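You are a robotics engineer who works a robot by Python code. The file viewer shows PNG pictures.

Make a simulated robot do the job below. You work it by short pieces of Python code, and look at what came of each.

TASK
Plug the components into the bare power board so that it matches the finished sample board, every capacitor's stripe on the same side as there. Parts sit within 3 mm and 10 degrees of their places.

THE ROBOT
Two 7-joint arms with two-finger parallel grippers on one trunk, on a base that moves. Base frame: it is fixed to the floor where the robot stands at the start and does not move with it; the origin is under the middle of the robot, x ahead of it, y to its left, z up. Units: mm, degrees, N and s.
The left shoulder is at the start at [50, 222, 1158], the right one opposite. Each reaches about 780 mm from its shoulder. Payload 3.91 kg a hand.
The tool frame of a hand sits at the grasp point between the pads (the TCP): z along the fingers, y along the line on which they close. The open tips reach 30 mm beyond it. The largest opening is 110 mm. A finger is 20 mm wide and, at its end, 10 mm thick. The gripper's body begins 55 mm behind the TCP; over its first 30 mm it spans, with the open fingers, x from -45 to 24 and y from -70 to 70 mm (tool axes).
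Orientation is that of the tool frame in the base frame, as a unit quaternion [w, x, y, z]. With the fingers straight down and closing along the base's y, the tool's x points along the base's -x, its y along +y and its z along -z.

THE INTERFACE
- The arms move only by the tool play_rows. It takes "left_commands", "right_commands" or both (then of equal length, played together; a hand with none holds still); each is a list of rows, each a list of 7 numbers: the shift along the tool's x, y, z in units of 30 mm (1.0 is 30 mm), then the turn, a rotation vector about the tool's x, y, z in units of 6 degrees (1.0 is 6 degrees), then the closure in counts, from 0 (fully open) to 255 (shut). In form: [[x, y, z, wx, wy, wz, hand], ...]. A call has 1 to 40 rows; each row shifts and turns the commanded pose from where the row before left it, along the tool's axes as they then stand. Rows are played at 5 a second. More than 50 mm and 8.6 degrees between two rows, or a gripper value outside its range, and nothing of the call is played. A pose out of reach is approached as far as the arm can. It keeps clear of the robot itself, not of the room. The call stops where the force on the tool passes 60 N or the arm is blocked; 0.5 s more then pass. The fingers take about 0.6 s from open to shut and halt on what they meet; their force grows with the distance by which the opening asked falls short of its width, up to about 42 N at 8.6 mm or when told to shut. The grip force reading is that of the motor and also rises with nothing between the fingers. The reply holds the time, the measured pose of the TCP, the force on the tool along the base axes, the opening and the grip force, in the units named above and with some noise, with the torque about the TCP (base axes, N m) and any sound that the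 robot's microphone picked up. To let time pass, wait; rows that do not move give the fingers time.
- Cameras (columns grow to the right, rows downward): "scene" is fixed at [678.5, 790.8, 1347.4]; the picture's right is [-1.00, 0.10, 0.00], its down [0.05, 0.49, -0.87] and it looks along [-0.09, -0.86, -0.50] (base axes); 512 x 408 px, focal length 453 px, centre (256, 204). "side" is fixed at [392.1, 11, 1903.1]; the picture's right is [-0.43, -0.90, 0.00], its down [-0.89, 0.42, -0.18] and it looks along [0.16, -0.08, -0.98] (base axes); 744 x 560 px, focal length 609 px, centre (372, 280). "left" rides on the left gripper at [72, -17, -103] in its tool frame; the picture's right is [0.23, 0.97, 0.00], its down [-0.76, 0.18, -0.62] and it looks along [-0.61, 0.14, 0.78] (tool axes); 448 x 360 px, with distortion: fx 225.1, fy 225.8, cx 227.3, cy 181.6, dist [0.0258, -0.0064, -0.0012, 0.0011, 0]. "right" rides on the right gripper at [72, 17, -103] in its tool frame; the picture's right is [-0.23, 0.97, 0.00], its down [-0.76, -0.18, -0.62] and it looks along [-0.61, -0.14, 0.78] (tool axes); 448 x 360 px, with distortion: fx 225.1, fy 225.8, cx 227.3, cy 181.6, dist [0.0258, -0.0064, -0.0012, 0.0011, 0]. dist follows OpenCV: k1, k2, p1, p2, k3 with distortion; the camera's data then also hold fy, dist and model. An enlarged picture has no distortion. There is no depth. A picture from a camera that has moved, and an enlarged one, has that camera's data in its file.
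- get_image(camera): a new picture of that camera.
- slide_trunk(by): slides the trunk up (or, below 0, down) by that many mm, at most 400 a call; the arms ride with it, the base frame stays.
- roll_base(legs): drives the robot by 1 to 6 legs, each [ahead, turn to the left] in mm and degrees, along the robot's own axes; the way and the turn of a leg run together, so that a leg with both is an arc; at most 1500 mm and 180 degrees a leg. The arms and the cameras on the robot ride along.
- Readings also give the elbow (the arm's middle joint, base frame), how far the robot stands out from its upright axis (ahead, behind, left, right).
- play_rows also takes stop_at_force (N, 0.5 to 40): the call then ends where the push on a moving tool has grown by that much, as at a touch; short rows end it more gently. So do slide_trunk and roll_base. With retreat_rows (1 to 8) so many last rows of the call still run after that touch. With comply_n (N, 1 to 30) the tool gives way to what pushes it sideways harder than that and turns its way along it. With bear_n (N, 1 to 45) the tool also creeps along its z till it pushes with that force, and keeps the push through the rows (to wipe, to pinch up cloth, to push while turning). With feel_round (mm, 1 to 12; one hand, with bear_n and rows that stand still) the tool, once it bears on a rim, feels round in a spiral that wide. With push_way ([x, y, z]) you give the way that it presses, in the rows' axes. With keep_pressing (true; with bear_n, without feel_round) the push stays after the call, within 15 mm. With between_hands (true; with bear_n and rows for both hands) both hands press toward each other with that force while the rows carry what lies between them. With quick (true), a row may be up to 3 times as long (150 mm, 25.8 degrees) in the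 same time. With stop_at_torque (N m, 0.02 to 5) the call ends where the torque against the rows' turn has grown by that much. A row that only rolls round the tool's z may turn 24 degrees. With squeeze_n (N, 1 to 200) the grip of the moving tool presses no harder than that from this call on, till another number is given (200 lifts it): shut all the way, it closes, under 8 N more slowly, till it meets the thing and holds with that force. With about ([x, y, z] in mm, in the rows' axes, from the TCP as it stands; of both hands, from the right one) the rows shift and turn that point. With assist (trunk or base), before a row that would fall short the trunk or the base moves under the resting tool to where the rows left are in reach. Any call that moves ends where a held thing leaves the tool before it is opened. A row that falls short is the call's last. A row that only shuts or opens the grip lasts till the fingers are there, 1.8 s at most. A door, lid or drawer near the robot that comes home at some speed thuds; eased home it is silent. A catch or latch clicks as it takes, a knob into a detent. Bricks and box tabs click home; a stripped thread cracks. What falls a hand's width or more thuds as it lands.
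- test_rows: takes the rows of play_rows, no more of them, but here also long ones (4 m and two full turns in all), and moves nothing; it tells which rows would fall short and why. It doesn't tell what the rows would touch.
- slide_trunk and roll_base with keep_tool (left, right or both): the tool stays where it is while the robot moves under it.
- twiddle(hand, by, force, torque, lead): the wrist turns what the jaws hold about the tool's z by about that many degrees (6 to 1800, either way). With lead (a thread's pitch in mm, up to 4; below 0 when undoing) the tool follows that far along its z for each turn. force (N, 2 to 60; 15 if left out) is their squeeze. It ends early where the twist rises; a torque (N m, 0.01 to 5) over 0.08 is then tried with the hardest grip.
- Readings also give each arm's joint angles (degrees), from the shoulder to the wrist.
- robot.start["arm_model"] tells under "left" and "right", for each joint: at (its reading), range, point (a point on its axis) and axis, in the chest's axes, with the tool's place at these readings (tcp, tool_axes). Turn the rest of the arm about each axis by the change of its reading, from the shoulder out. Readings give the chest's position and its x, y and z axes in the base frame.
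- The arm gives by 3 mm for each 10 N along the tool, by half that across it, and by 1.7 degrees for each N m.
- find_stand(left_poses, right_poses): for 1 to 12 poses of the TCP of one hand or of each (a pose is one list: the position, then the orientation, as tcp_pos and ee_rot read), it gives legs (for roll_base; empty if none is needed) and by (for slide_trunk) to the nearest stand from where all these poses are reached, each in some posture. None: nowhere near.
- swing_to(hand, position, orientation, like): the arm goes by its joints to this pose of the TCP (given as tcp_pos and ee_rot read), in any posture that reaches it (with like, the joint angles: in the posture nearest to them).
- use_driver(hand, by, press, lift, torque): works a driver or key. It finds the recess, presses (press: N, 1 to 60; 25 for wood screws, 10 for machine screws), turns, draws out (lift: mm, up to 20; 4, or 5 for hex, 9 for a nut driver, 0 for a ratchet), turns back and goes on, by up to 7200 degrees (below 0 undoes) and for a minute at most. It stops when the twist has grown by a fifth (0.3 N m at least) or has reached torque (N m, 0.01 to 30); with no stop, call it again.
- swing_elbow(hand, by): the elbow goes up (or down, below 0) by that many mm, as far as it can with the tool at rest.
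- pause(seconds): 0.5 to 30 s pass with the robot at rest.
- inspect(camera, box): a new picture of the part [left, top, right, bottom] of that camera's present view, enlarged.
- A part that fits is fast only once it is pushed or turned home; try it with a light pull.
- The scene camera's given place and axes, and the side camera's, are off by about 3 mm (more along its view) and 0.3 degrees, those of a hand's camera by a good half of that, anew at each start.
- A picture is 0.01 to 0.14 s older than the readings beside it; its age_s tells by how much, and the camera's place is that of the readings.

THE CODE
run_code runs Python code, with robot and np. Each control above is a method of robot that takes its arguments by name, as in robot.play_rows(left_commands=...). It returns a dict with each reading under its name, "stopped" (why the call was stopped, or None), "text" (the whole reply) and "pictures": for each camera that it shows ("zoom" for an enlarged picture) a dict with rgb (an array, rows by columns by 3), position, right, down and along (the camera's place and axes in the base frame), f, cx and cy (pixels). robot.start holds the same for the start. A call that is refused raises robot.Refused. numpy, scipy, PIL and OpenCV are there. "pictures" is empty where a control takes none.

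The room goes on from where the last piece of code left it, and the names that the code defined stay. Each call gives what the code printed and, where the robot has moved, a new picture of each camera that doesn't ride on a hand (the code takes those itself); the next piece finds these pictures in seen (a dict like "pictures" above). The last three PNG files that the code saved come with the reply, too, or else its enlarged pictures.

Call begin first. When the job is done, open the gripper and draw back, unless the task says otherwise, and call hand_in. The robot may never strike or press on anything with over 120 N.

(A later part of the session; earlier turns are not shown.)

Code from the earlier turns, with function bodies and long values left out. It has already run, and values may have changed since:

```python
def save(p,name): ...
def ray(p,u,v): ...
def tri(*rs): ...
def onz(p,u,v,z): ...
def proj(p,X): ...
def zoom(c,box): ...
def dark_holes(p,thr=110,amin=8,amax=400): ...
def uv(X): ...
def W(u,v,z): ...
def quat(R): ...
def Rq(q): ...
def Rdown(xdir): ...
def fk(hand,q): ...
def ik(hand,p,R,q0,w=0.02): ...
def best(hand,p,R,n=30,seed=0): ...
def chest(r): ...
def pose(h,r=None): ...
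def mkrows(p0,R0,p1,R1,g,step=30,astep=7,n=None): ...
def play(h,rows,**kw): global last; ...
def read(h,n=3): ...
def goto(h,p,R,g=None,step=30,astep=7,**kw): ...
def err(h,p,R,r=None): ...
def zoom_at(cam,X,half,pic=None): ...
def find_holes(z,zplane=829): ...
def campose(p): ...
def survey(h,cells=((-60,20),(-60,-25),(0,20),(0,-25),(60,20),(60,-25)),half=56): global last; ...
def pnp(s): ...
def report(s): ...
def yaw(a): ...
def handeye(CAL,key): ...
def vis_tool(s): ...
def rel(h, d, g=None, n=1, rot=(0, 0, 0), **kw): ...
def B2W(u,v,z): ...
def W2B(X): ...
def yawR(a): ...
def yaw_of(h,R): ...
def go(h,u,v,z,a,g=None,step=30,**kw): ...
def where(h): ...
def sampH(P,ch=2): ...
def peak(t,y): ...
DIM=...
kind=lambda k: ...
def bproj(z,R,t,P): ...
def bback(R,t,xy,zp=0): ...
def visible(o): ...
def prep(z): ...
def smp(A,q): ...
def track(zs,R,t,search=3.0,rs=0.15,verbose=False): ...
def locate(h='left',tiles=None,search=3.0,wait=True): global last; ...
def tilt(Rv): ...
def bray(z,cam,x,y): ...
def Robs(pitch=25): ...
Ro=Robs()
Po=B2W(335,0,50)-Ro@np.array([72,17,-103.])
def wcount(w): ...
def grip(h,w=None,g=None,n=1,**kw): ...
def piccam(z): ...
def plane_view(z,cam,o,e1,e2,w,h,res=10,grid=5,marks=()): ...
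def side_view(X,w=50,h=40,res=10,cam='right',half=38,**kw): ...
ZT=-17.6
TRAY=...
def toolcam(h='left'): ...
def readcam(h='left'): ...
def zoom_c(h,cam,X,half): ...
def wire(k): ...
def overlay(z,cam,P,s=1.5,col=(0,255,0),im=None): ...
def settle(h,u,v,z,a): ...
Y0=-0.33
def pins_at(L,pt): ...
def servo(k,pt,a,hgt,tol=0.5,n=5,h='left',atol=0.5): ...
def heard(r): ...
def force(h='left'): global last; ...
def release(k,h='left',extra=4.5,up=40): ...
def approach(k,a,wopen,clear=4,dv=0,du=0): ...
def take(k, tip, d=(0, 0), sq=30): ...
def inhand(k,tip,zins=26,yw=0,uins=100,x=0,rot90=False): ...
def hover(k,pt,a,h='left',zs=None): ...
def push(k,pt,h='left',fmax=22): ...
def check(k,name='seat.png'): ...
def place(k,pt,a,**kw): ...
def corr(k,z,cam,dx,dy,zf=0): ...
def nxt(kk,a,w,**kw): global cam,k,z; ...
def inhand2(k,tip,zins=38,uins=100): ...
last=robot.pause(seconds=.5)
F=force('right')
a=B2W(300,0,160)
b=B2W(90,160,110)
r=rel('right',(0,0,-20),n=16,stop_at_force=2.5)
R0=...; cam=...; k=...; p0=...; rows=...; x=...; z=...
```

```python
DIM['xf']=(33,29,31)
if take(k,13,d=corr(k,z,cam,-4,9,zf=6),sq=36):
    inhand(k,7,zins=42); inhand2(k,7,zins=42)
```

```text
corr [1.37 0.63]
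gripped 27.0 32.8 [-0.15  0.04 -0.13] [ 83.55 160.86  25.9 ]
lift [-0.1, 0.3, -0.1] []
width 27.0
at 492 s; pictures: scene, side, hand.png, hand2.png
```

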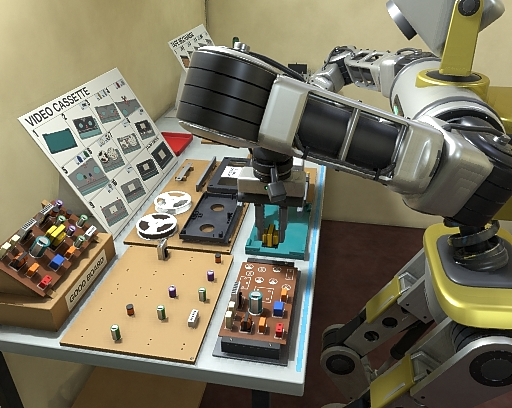

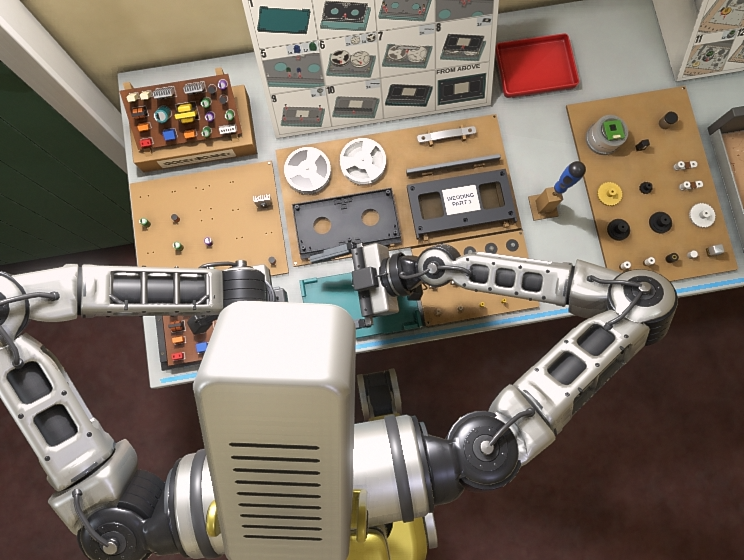

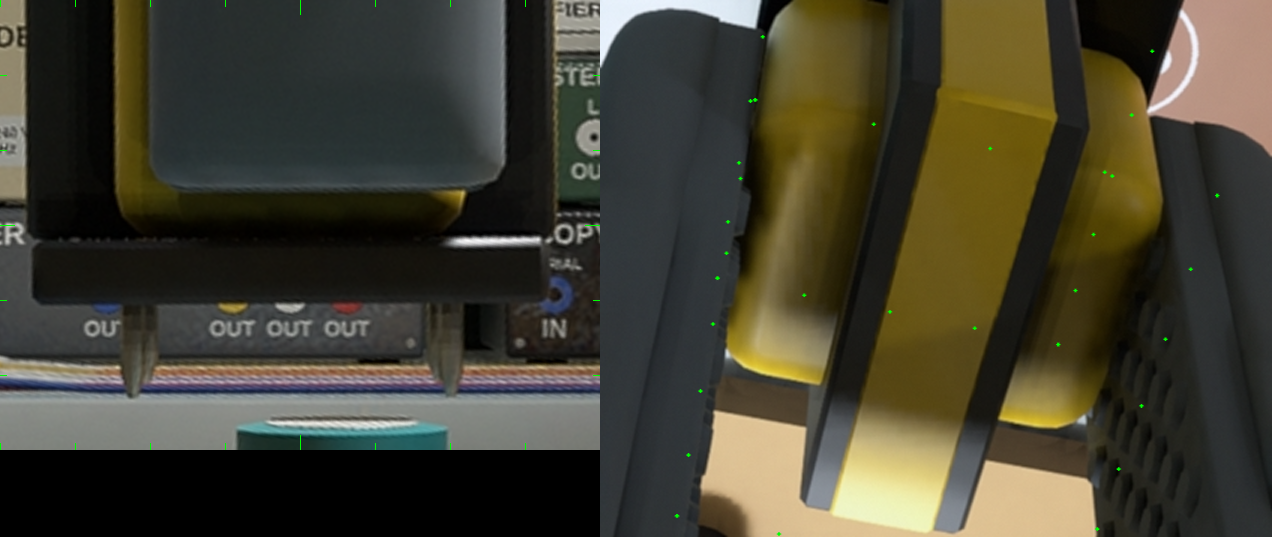

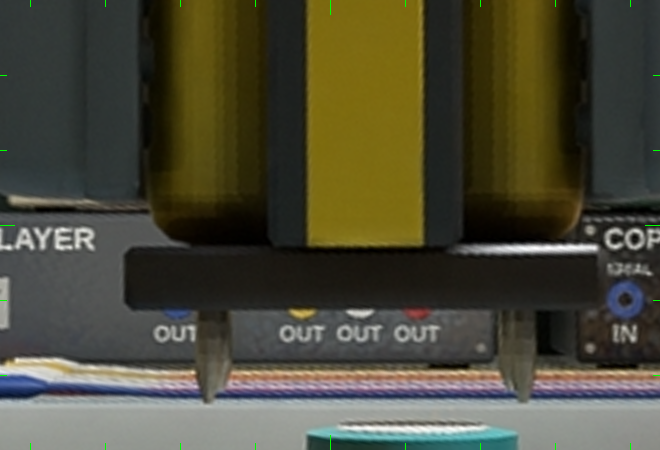

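```python
ok=place('xf',[2.2,Y0,43.2],-90,up=45); print(ok)
if ok: nxt('purpleA',-180,24)
```

```text
err [-0.15 -0.71  1.69] rot [-0.16  0.24 -0.14] {'n': 379, 'of': 399, 'mad': 0.029} F [0.21, -0.39, -0.64]
  err [-0.14 -0.87 -0.59] rot [-0.16  0.25 -0.14] {'n': 380, 'of': 395, 'mad': 0.029} F [-0.09, -0.49, -0.19]
  err [ 0.2  -1.22 -3.75] rot [-0.09  0.21 -0.12] {'n': 308, 'of': 308, 'mad': 0.029} F [0.3, 0.01, -0.51]
  err [ 0.28 -0.29  0.45] rot [-0.1   0.17 -0.19] {'n': 280, 'of': 280, 'mad': 0.027} F [0.28, 0.73, -0.92]
entry [-0.29  0.3  -1.51] [-1.06  0.27  4.03]
end 7 [-0.27  0.3  -6.21] [-1.86 -0.04 12.87] ['heard: snap'] [  0.06   0.1  -89.74]
released: F before [-0.4   0.12 -0.51] width 27.0 -> 33.3
True
(array([ -0.47, 160.39,  32.8 ]), np.float64(-180.1), array([ 0.16, -0.32])) 24.5
at 517 s; pictures: scene, side, seat.png, b.png
```

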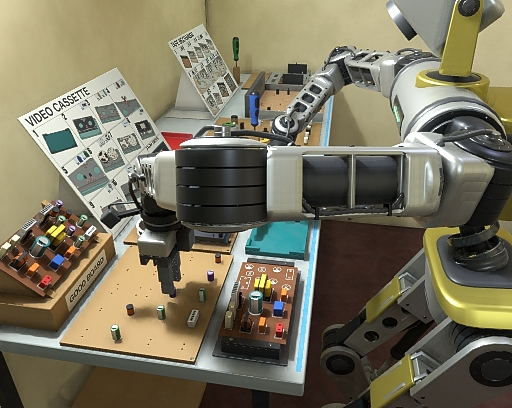

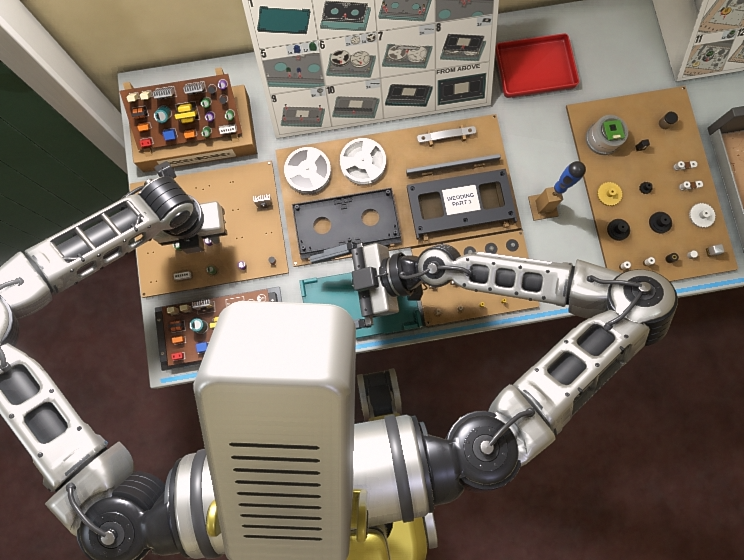

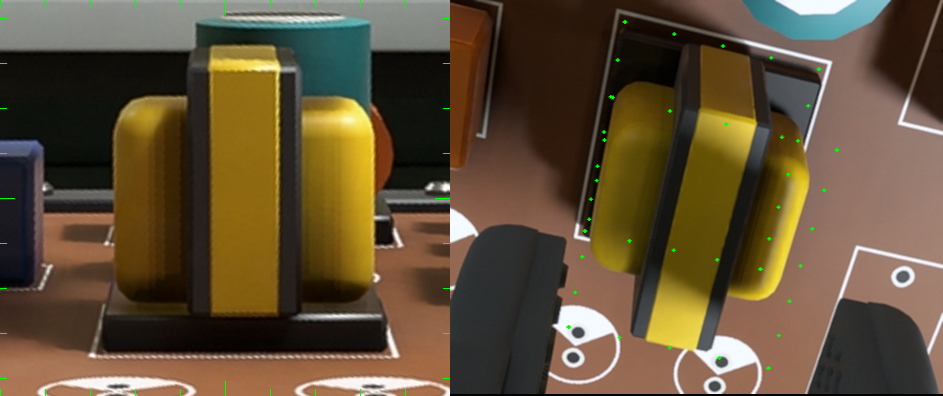

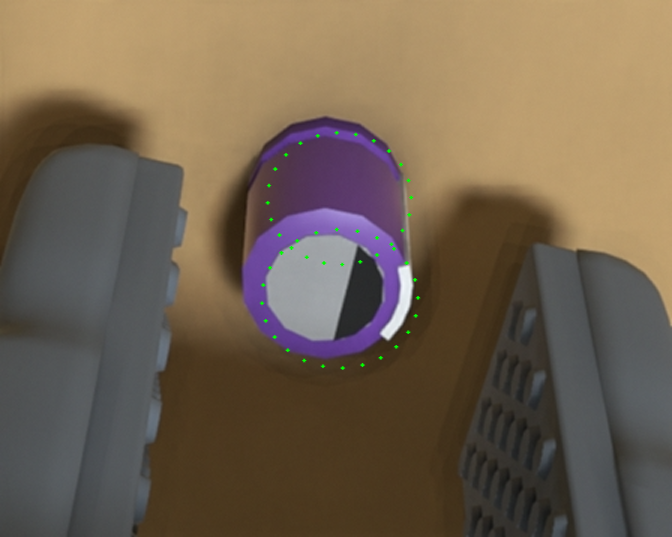

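```python
if take(k,7.5,d=corr(k,z,cam,-14,-12)): inhand(k,7.5,zins=42)
```

```text
corr [-0.77  0.32]
gripped 11.7 26.4 [0.35 0.11 0.24] [ -1.34 159.41  20.9 ]
lift [-0.6, -0.6, -0.2] []
width 11.7
at 529 s; pictures: scene, side, hand.png
```

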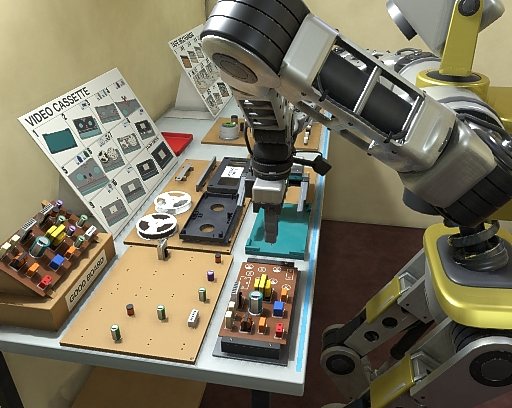

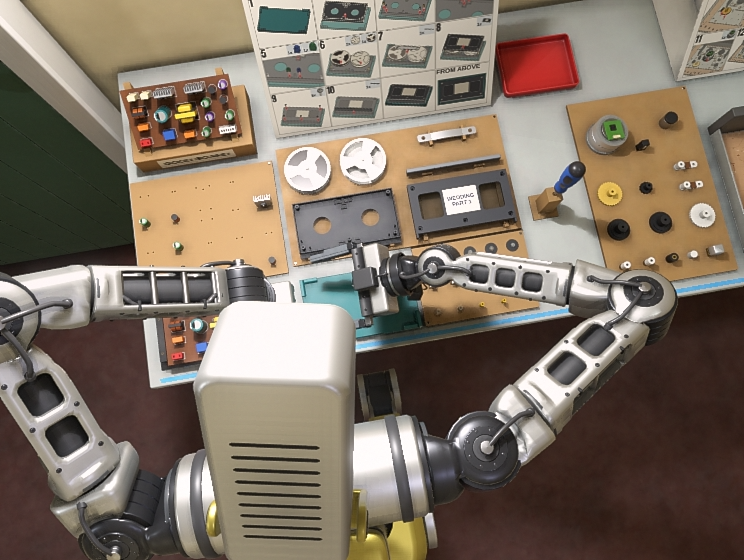

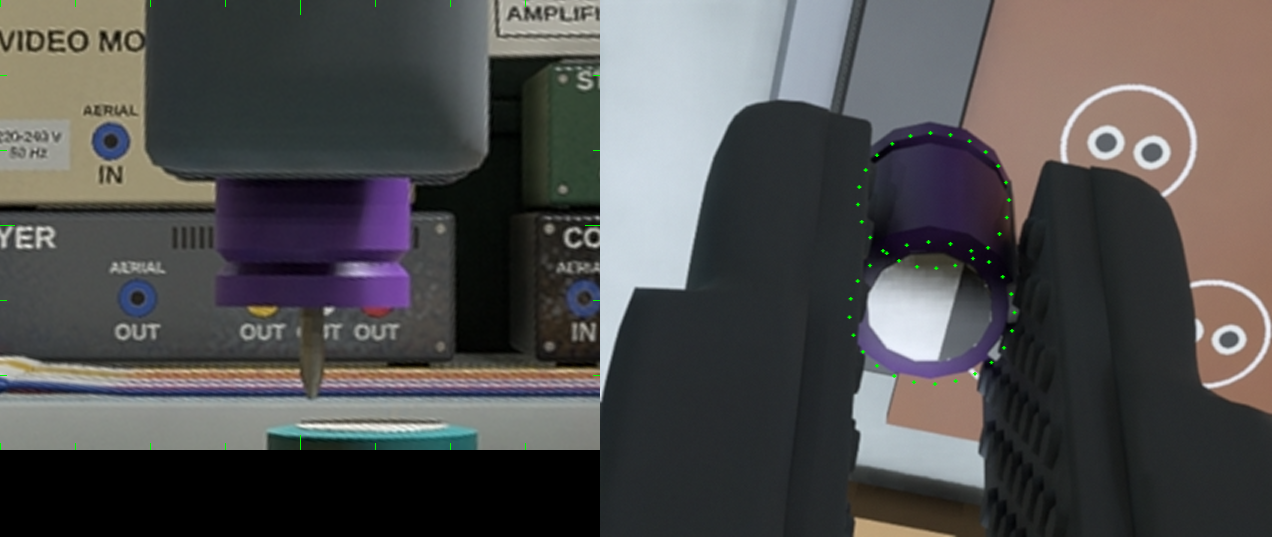

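```python
DIM['purple']=(12.5,12.5,16.5)
ok=place('purple1',[.36,Y0,44.3],0); print(ok)
if ok: nxt('indB',-90,22)
```

```text
err [ 0.33  1.95 -0.05] rot [ 0.1  -0.24 -0.04] {'n': 589, 'of': 589, 'mad': 0.033} F [0.22, 0.4, -0.08]
  err [ 0.68 -0.53 -0.09] rot [ 0.11 -0.22 -0.04] {'n': 579, 'of': 579, 'mad': 0.033} F [0.29, -0.2, -0.33]
  err [ 0.31 -0.79 -3.08] rot [ 0.13 -0.31 -0.05] {'n': 492, 'of': 492, 'mad': 0.031} F [0.25, -0.14, 0.04]
  err [ 0.12  0.28 -0.05] rot [ 0.14 -0.32 -0.05] {'n': 487, 'of': 487, 'mad': 0.031} F [0.13, -0.14, 0.26]
entry [-0.05 -0.29 -0.85] [-0.09 -0.12  2.85]
end 8 [ 0.   -0.27 -6.21] [-1.98 -0.87 12.4 ] ['heard: snap'] [-0.02  0.42  0.06]
released: F before [ 0.61 -0.23  0.04] width 11.7 -> 16.2
True
(array([110.34, 104.77,  31.9 ]), np.float64(-90.11), array([ 0.3 , -0.37])) 22.5
at 553 s; pictures: scene, side, seat.png, b.png
```

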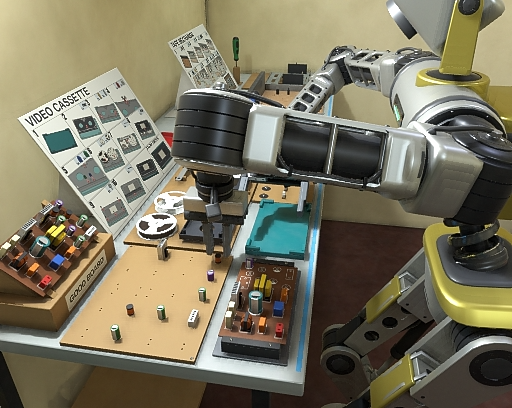

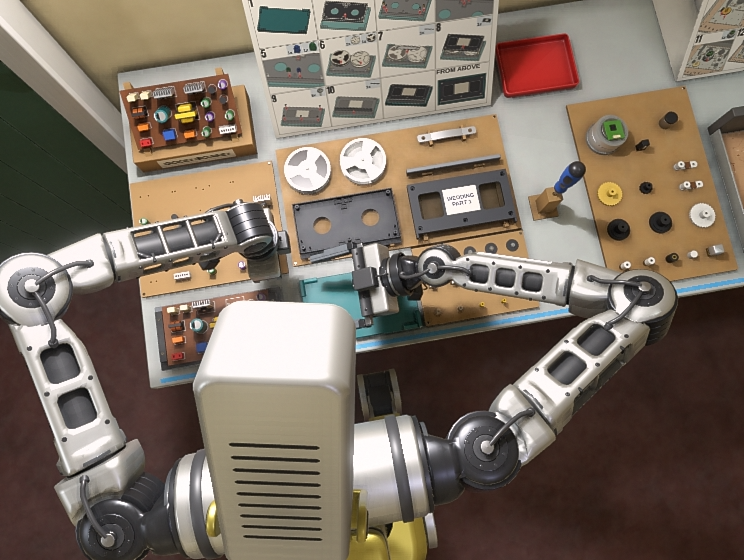

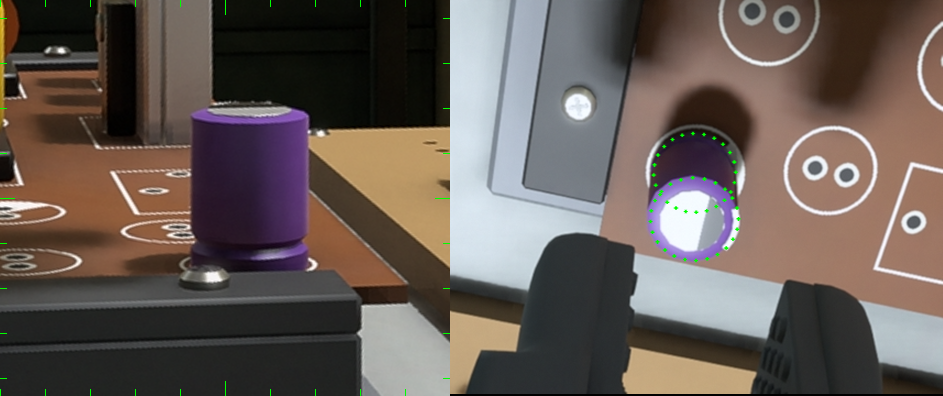

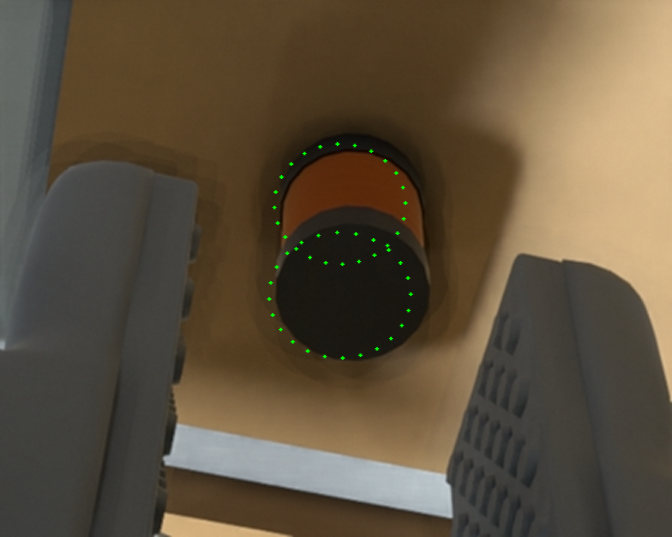

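```python
if take(k,3,d=corr(k,z,cam,12,-4)): inhand(k,3,zins=42)
```

```text
corr [-1.15  1.28]
gripped 10.7 26.6 [-0.35 -0.23  0.42] [109.09 105.14  15.2 ]
lift [0.5, 0.0, -0.1] []
width 10.7
at 563 s; pictures: scene, side, hand.png
```

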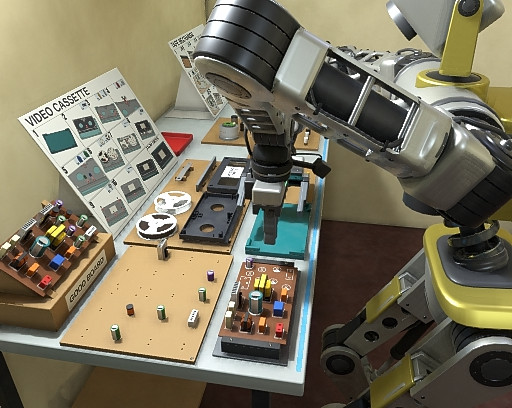

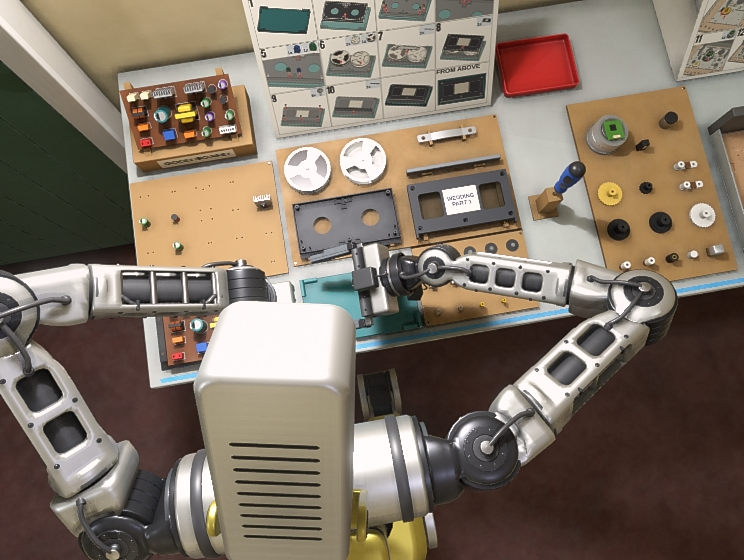

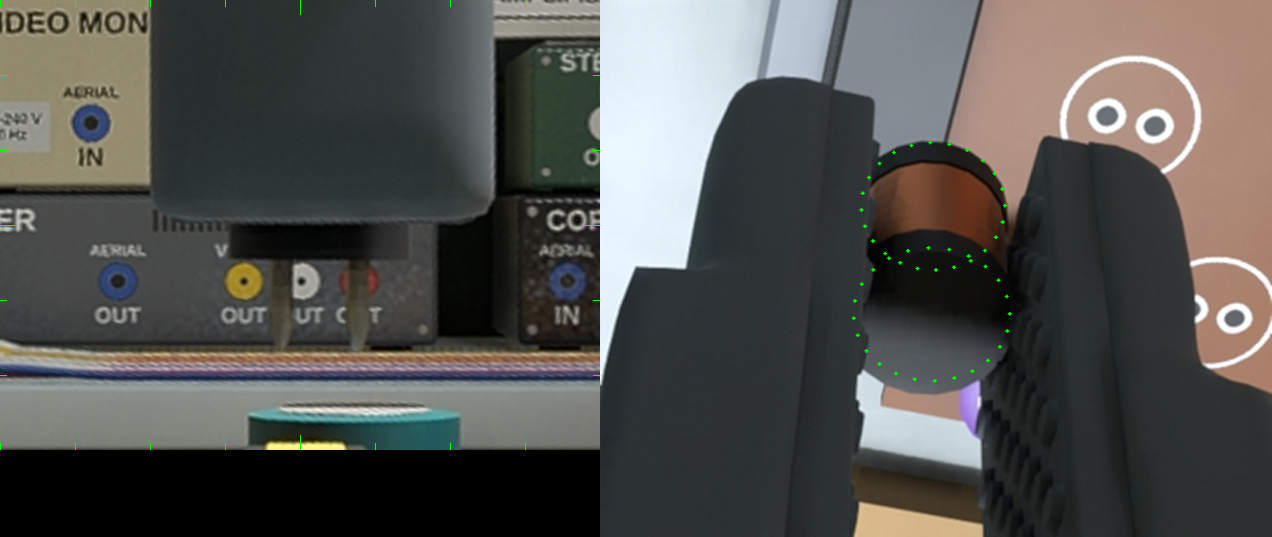

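```python
DIM['ind']=(11.6,11.6,15.5)
ok=place('ind1',[.27,Y0,38.5],-90); print(ok)
if ok: nxt('HSB',-90,24,dv=2.6)
```

```text
err [-1.25 -0.1   2.12] rot [-0.32  0.04 -0.28] {'n': 539, 'of': 539, 'mad': 0.029} F [-0.28, -0.25, -0.23]
  err [-0.24  0.04  0.08] rot [-0.33  0.04 -0.31] {'n': 546, 'of': 546, 'mad': 0.028} F [-0.4, 0.22, -0.17]
  err [-0.16 -0.45 -3.45] rot [-0.29  0.06 -0.3 ] {'n': 436, 'of': 436, 'mad': 0.027} F [-0.03, -0.09, -0.22]
  err [-0.18 -0.26 -0.73] rot [-0.28  0.06 -0.31] {'n': 424, 'of': 427, 'mad': 0.027} F [0.07, 0.12, -0.19]
entry [ 0.32  0.36 -0.87] [-0.57  0.07  3.27]
end 8 [ 0.03  0.39 -6.26] [-2.34 -1.11 12.8 ] ['heard: snap'] [  0.44  -0.   -89.77]
released: F before [-0.57  0.32 -0.33] width 10.7 -> 15.2
True
(array([107.72, 217.72,  48.9 ]), np.float64(-89.69), array([-0.02, -0.41])) 23.9
at 590 s; pictures: scene, side, seat.png, b.png
```

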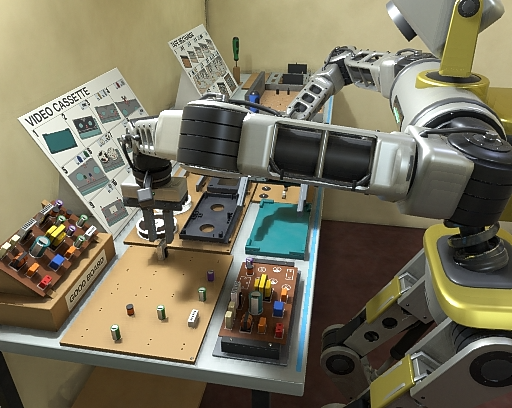

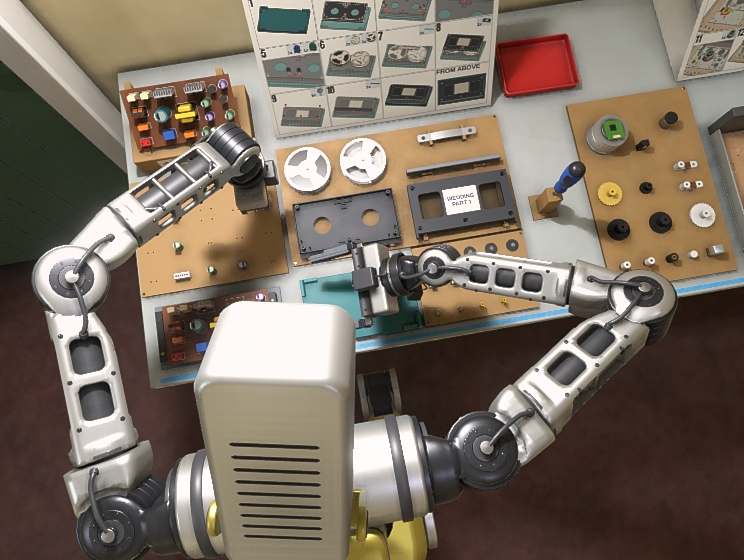

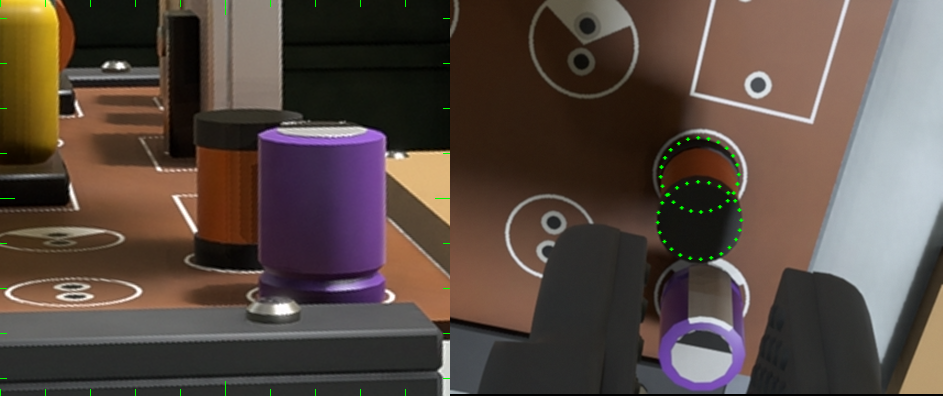

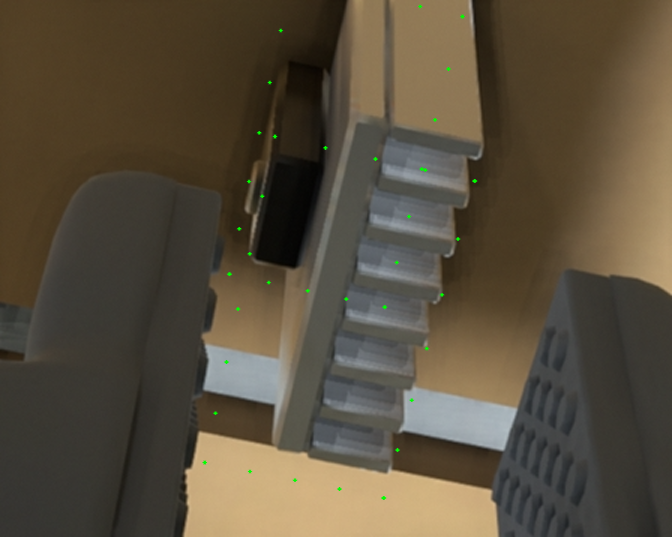

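```python
d=corr(k,z,cam,8,-23,zf=32)+[0,2.6]
if take(k,22.5,d=d,sq=36):
    inhand(k,27,zins=38); inhand2(k,24)
```

```text
corr [-0.08 -2.21]
gripped 9.0 36.0 [-0.09  0.03  0.31] [108.43 218.13  35.6 ]
lift [1.1, -0.6, -1.1] []
width 9.0
at 602 s; pictures: scene, side, hand.png, hand2.png
```

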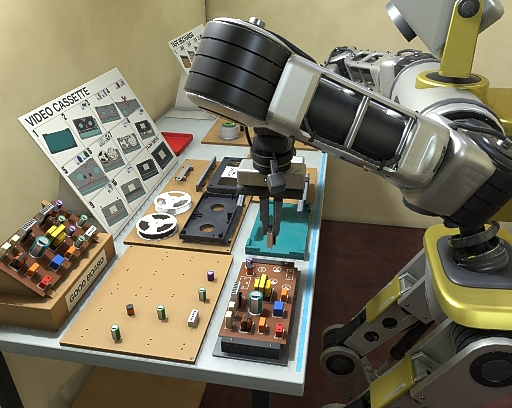

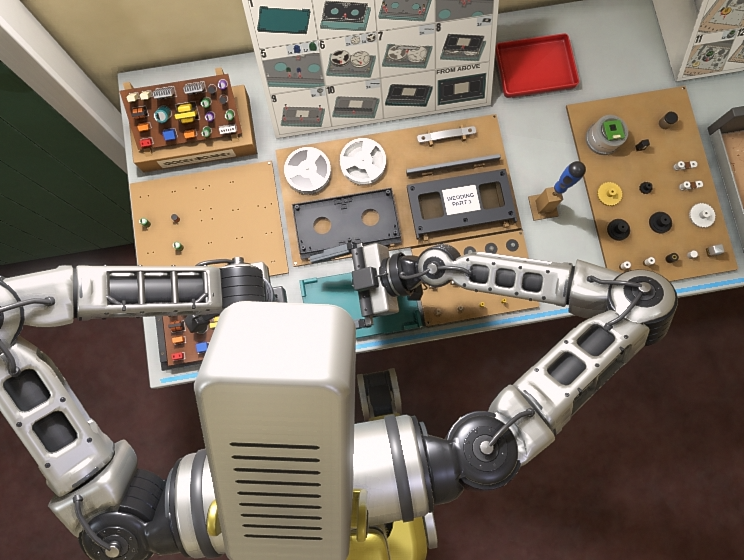

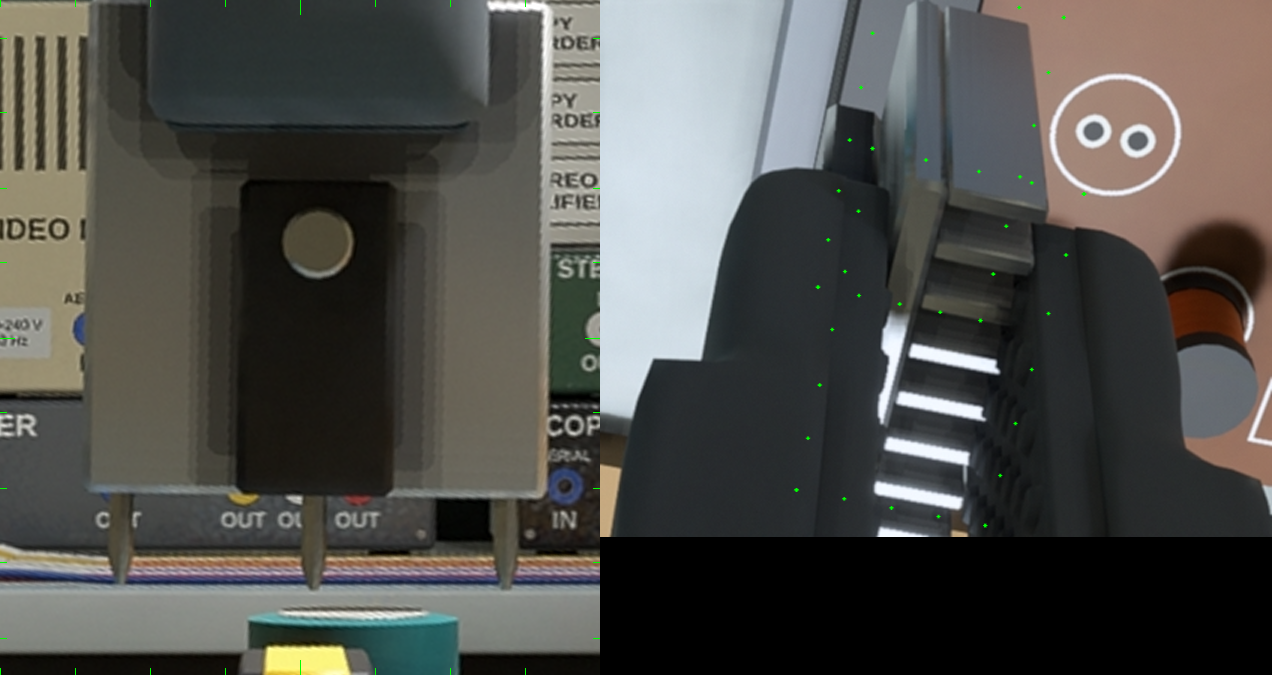

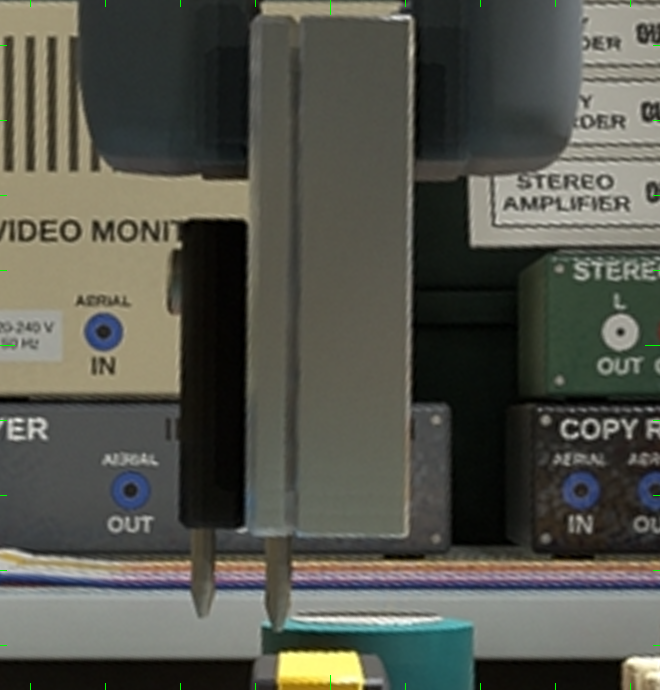

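```python
ok=place('HS2',[.25,-.55-2.9,60.0],-90,up=45); print(ok)
if ok: nxt('greenA',0,24)
```

```text
err [-1.45  0.16  0.13] rot [ 0.    0.   -0.15] {'n': 558, 'of': 558, 'mad': 0.021} F [-0.1, 0.19, -0.04]
  err [-0.42  0.31  0.11] rot [-0.02 -0.02 -0.15] {'n': 553, 'of': 553, 'mad': 0.024} F [0.16, 0.53, -0.02]
  err [ 0.03  1.18 -2.95] rot [-0.11 -0.05 -0.15] {'n': 468, 'of': 469, 'mad': 0.016} F [0.01, -0.07, -0.01]
  err [0.22 0.24 0.12] rot [-0.09 -0.06 -0.15] {'n': 450, 'of': 451, 'mad': 0.016} F [0.2, -0.01, 0.23]
entry [-0.46  0.38 -1.07] [-0.05  0.54  1.71]
end 8 [-0.46  0.36 -6.46] [-2.95  0.67 13.01] ['heard: snap'] [  0.39   0.14 -89.82]
released: F before [-0.93 -0.38  2.39] width 9.0 -> 13.8
True
(array([-110.52,  215.5 ,   38.3 ]), np.float64(0.25), array([-0.19, -0.26])) 23.7
at 627 s; pictures: scene, side, seat.png, b.png
```

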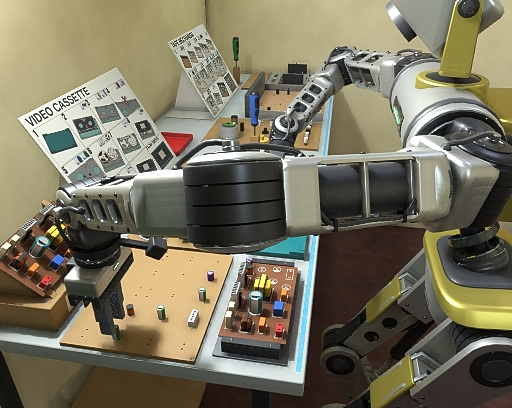

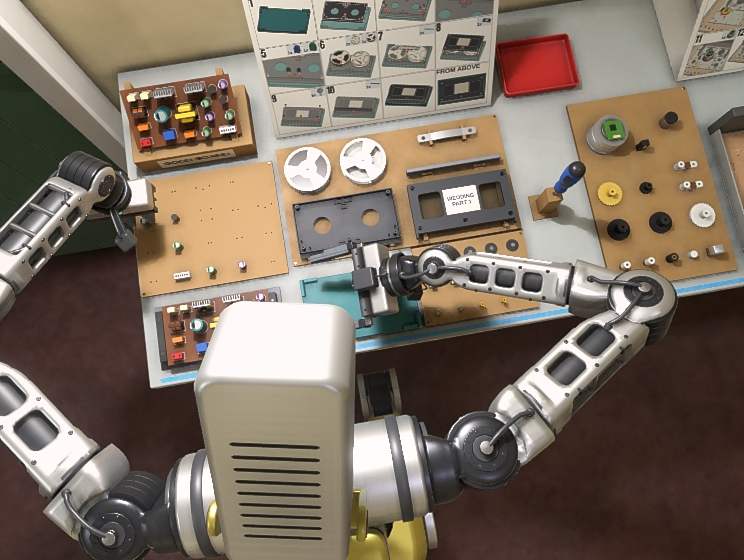

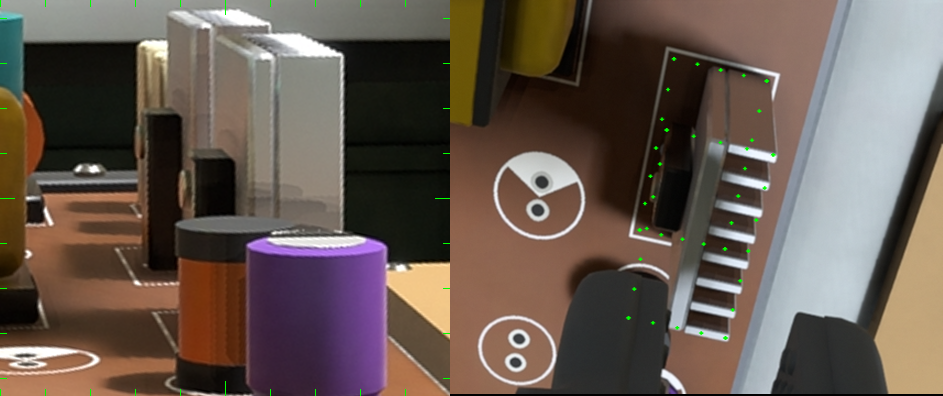

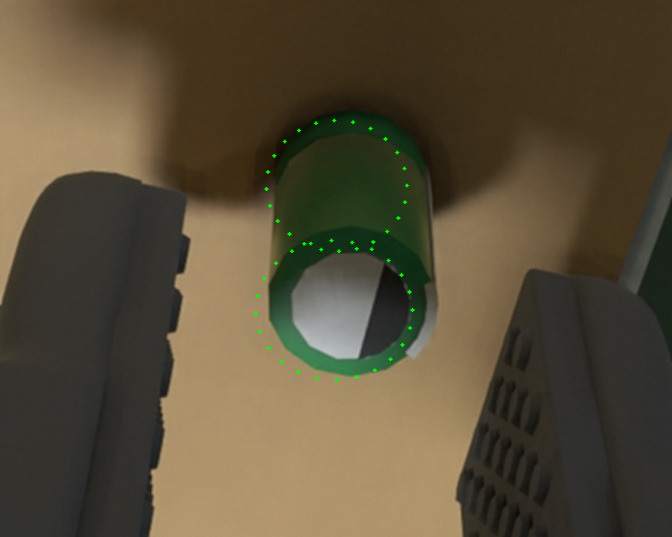

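```python
DIM['green']=(12.5,12.5,21.5)
if take(k,10,d=corr(k,z,cam,15,-7)): inhand(k,10,zins=42)
```

```text
corr [-1.07 -1.3 ]
gripped 11.7 26.4 [ 0.4  -0.19  0.13] [-111.42  213.58   22.9 ]
lift [0.3, 0.3, 0.6] []
width 11.7
at 636 s; pictures: scene, side, hand.png
```

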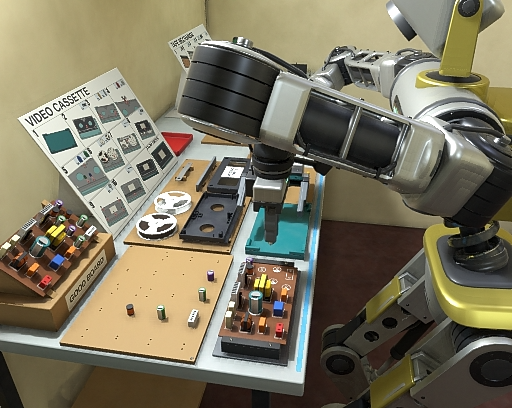

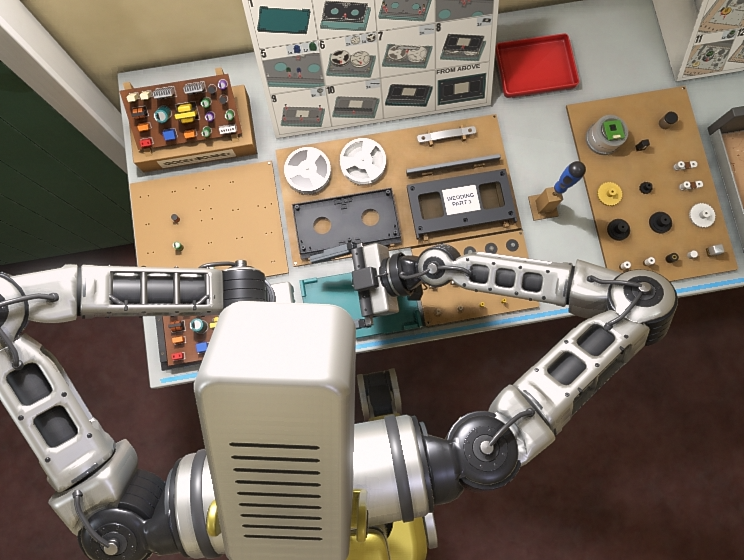

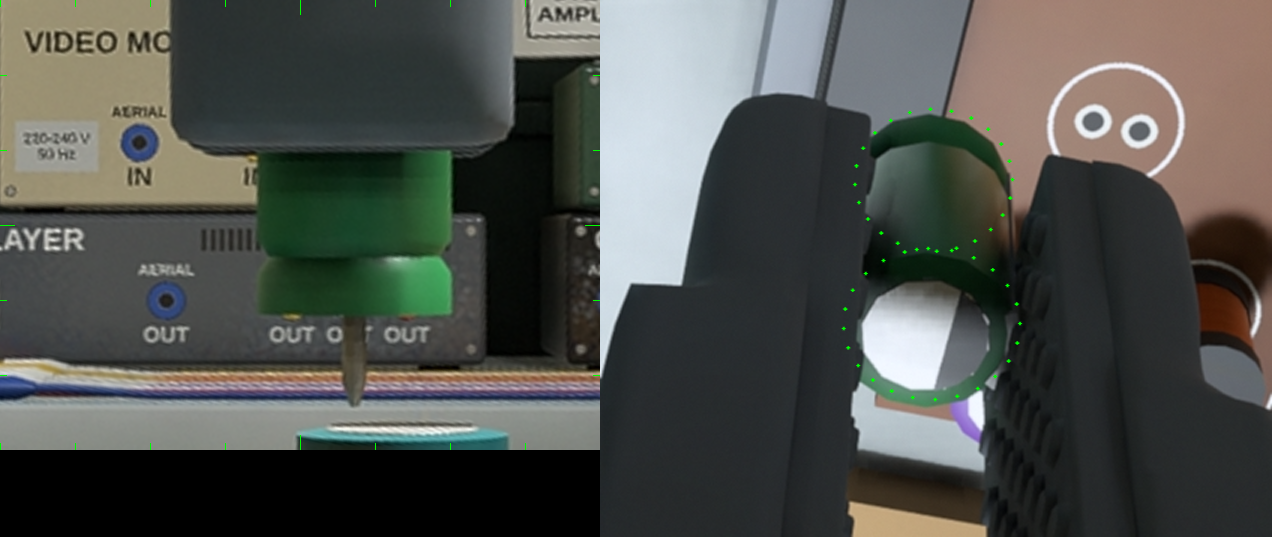

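```python
ok=place('green1',[-.78,Y0,46.6],0,extra=4.0); print(ok)
if ok: nxt('purpleB',-180,24)
```

```text
err [ 0.69  0.01 -0.7 ] rot [ 0.59  0.08 -0.27] {'n': 570, 'of': 570, 'mad': 0.022} F [0.03, 0.19, 0.21]
  err [-0.18 -0.28  0.29] rot [-0.17 -0.04  0.26] {'n': 571, 'of': 571, 'mad': 0.024} F [-0.09, 0.3, -0.47]
  err [-0.69 -1.   -3.03] rot [-0.25 -0.07  0.25] {'n': 444, 'of': 444, 'mad': 0.02} F [0.01, -0.19, -0.06]
  err [0.16 0.28 0.01] rot [-0.22 -0.08  0.25] {'n': 425, 'of': 425, 'mad': 0.02} F [0.3, -0.28, -0.6]
entry [-0.02 -0.14 -1.35] [-0.15 -0.22  3.9 ]
end 7 [ 0.1  -0.11 -6.1 ] [-1.42 -1.08 12.86] ['heard: snap'] [ 0.33  0.16 -0.22]
released: F before [ 0.18  0.13 -0.53] width 11.7 -> 15.9
True
(array([ 54.48, 104.78,  35.6 ]), np.float64(-179.88), array([ 0.16, -0.32])) 23.7
at 663 s; pictures: scene, side, seat.png, b.png
```

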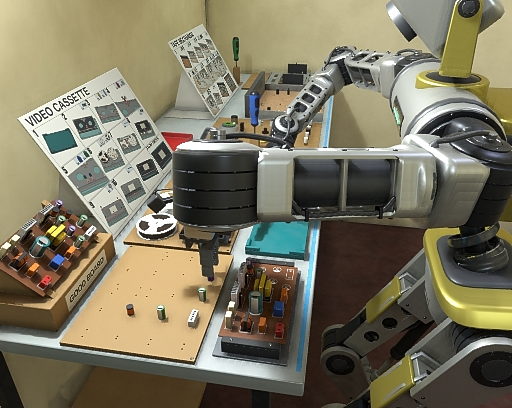

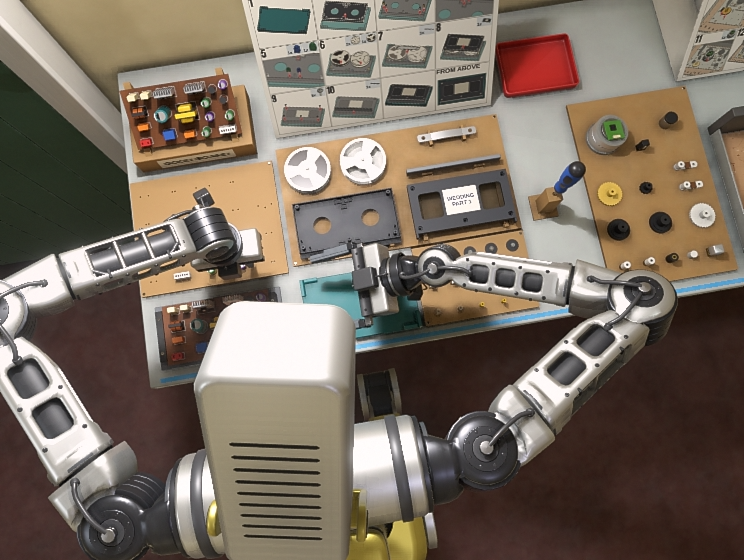

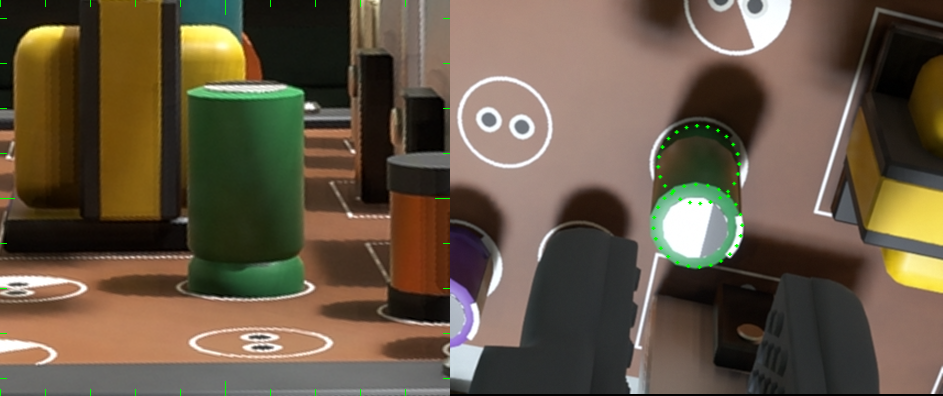

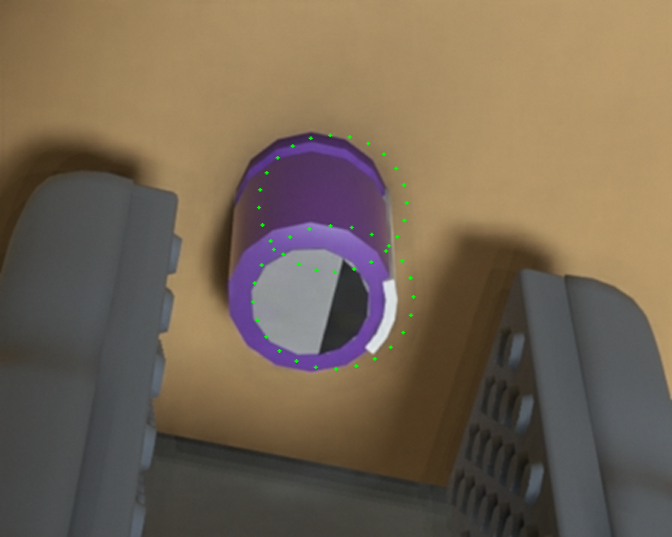

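```python
if take(k,7,d=corr(k,z,cam,-21,-2)): inhand(k,7,zins=42)
```

```text
corr [-1.11 -0.1 ]
gripped 11.5 26.3 [0.23 0.39 0.05] [ 53.5  105.64  18.5 ]
lift [-0.4, -0.1, 0.5] []
width 11.5
at 675 s; pictures: scene, side, hand.png
```

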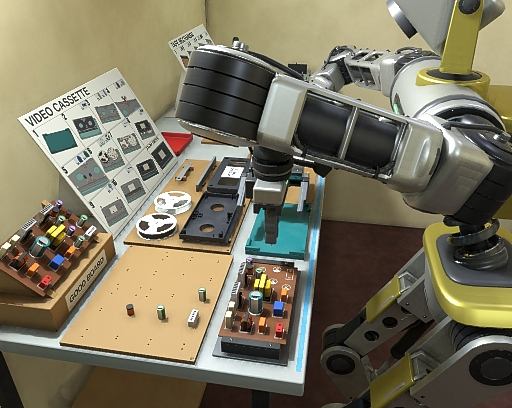

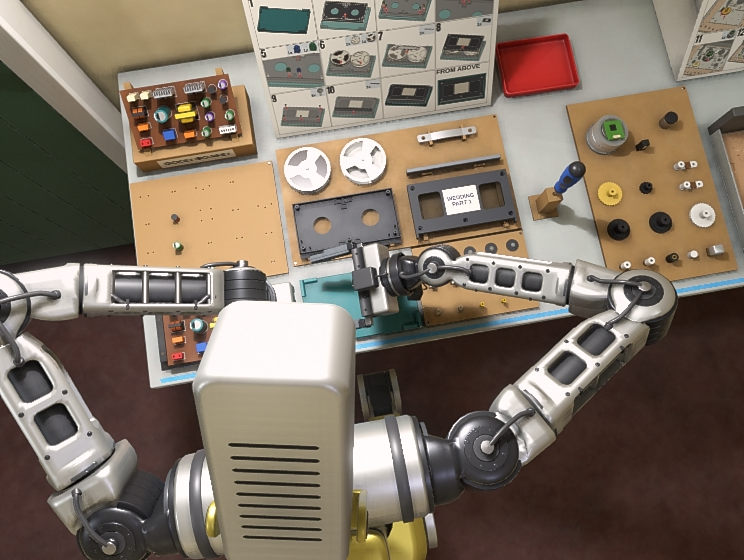

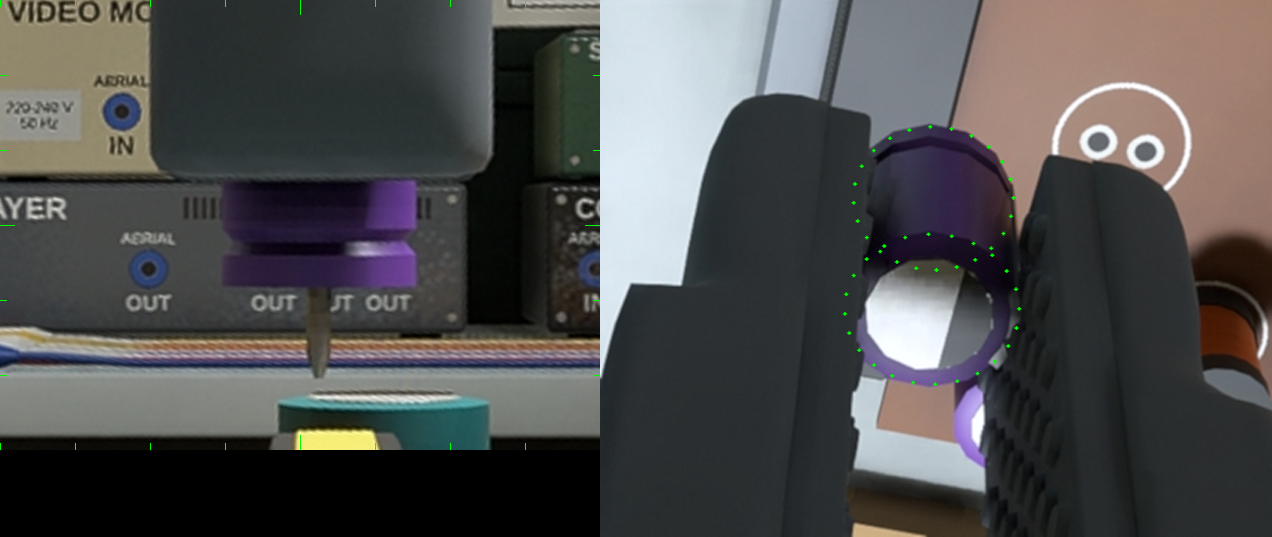

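```python
ok=place('purple2',[.2,Y0,43.0],0,extra=4.0); print(ok)
if ok: nxt('greenB',0,24)
```

```text
err [0.04 0.57 0.41] rot [0.13 0.05 0.21] {'n': 442, 'of': 442, 'mad': 0.028} F [-0.35, -0.67, 0.35]
  err [ 0.9   0.37 -2.96] rot [0.03 0.02 0.21] {'n': 347, 'of': 347, 'mad': 0.028} F [0.16, -0.06, -0.39]
  err [-0.09  0.23  0.04] rot [0.07 0.05 0.22] {'n': 321, 'of': 321, 'mad': 0.032} F [-0.04, -0.12, 0.05]
entry [ 0.24 -0.19 -1.14] [-0.62 -0.24  3.4 ]
end 8 [ 0.08 -0.17 -6.16] [-1.92 -0.9  13.04] ['heard: snap'] [ 0.05  0.05 -0.17]
released: F before [-0.02 -0.23 -0.23] width 11.5 -> 15.3
True
(array([-55.25, 161.33,  39.  ]), np.float64(-0.22), array([ 0.03, -0.23])) 24.1
at 699 s; pictures: scene, side, seat.png, b.png
```

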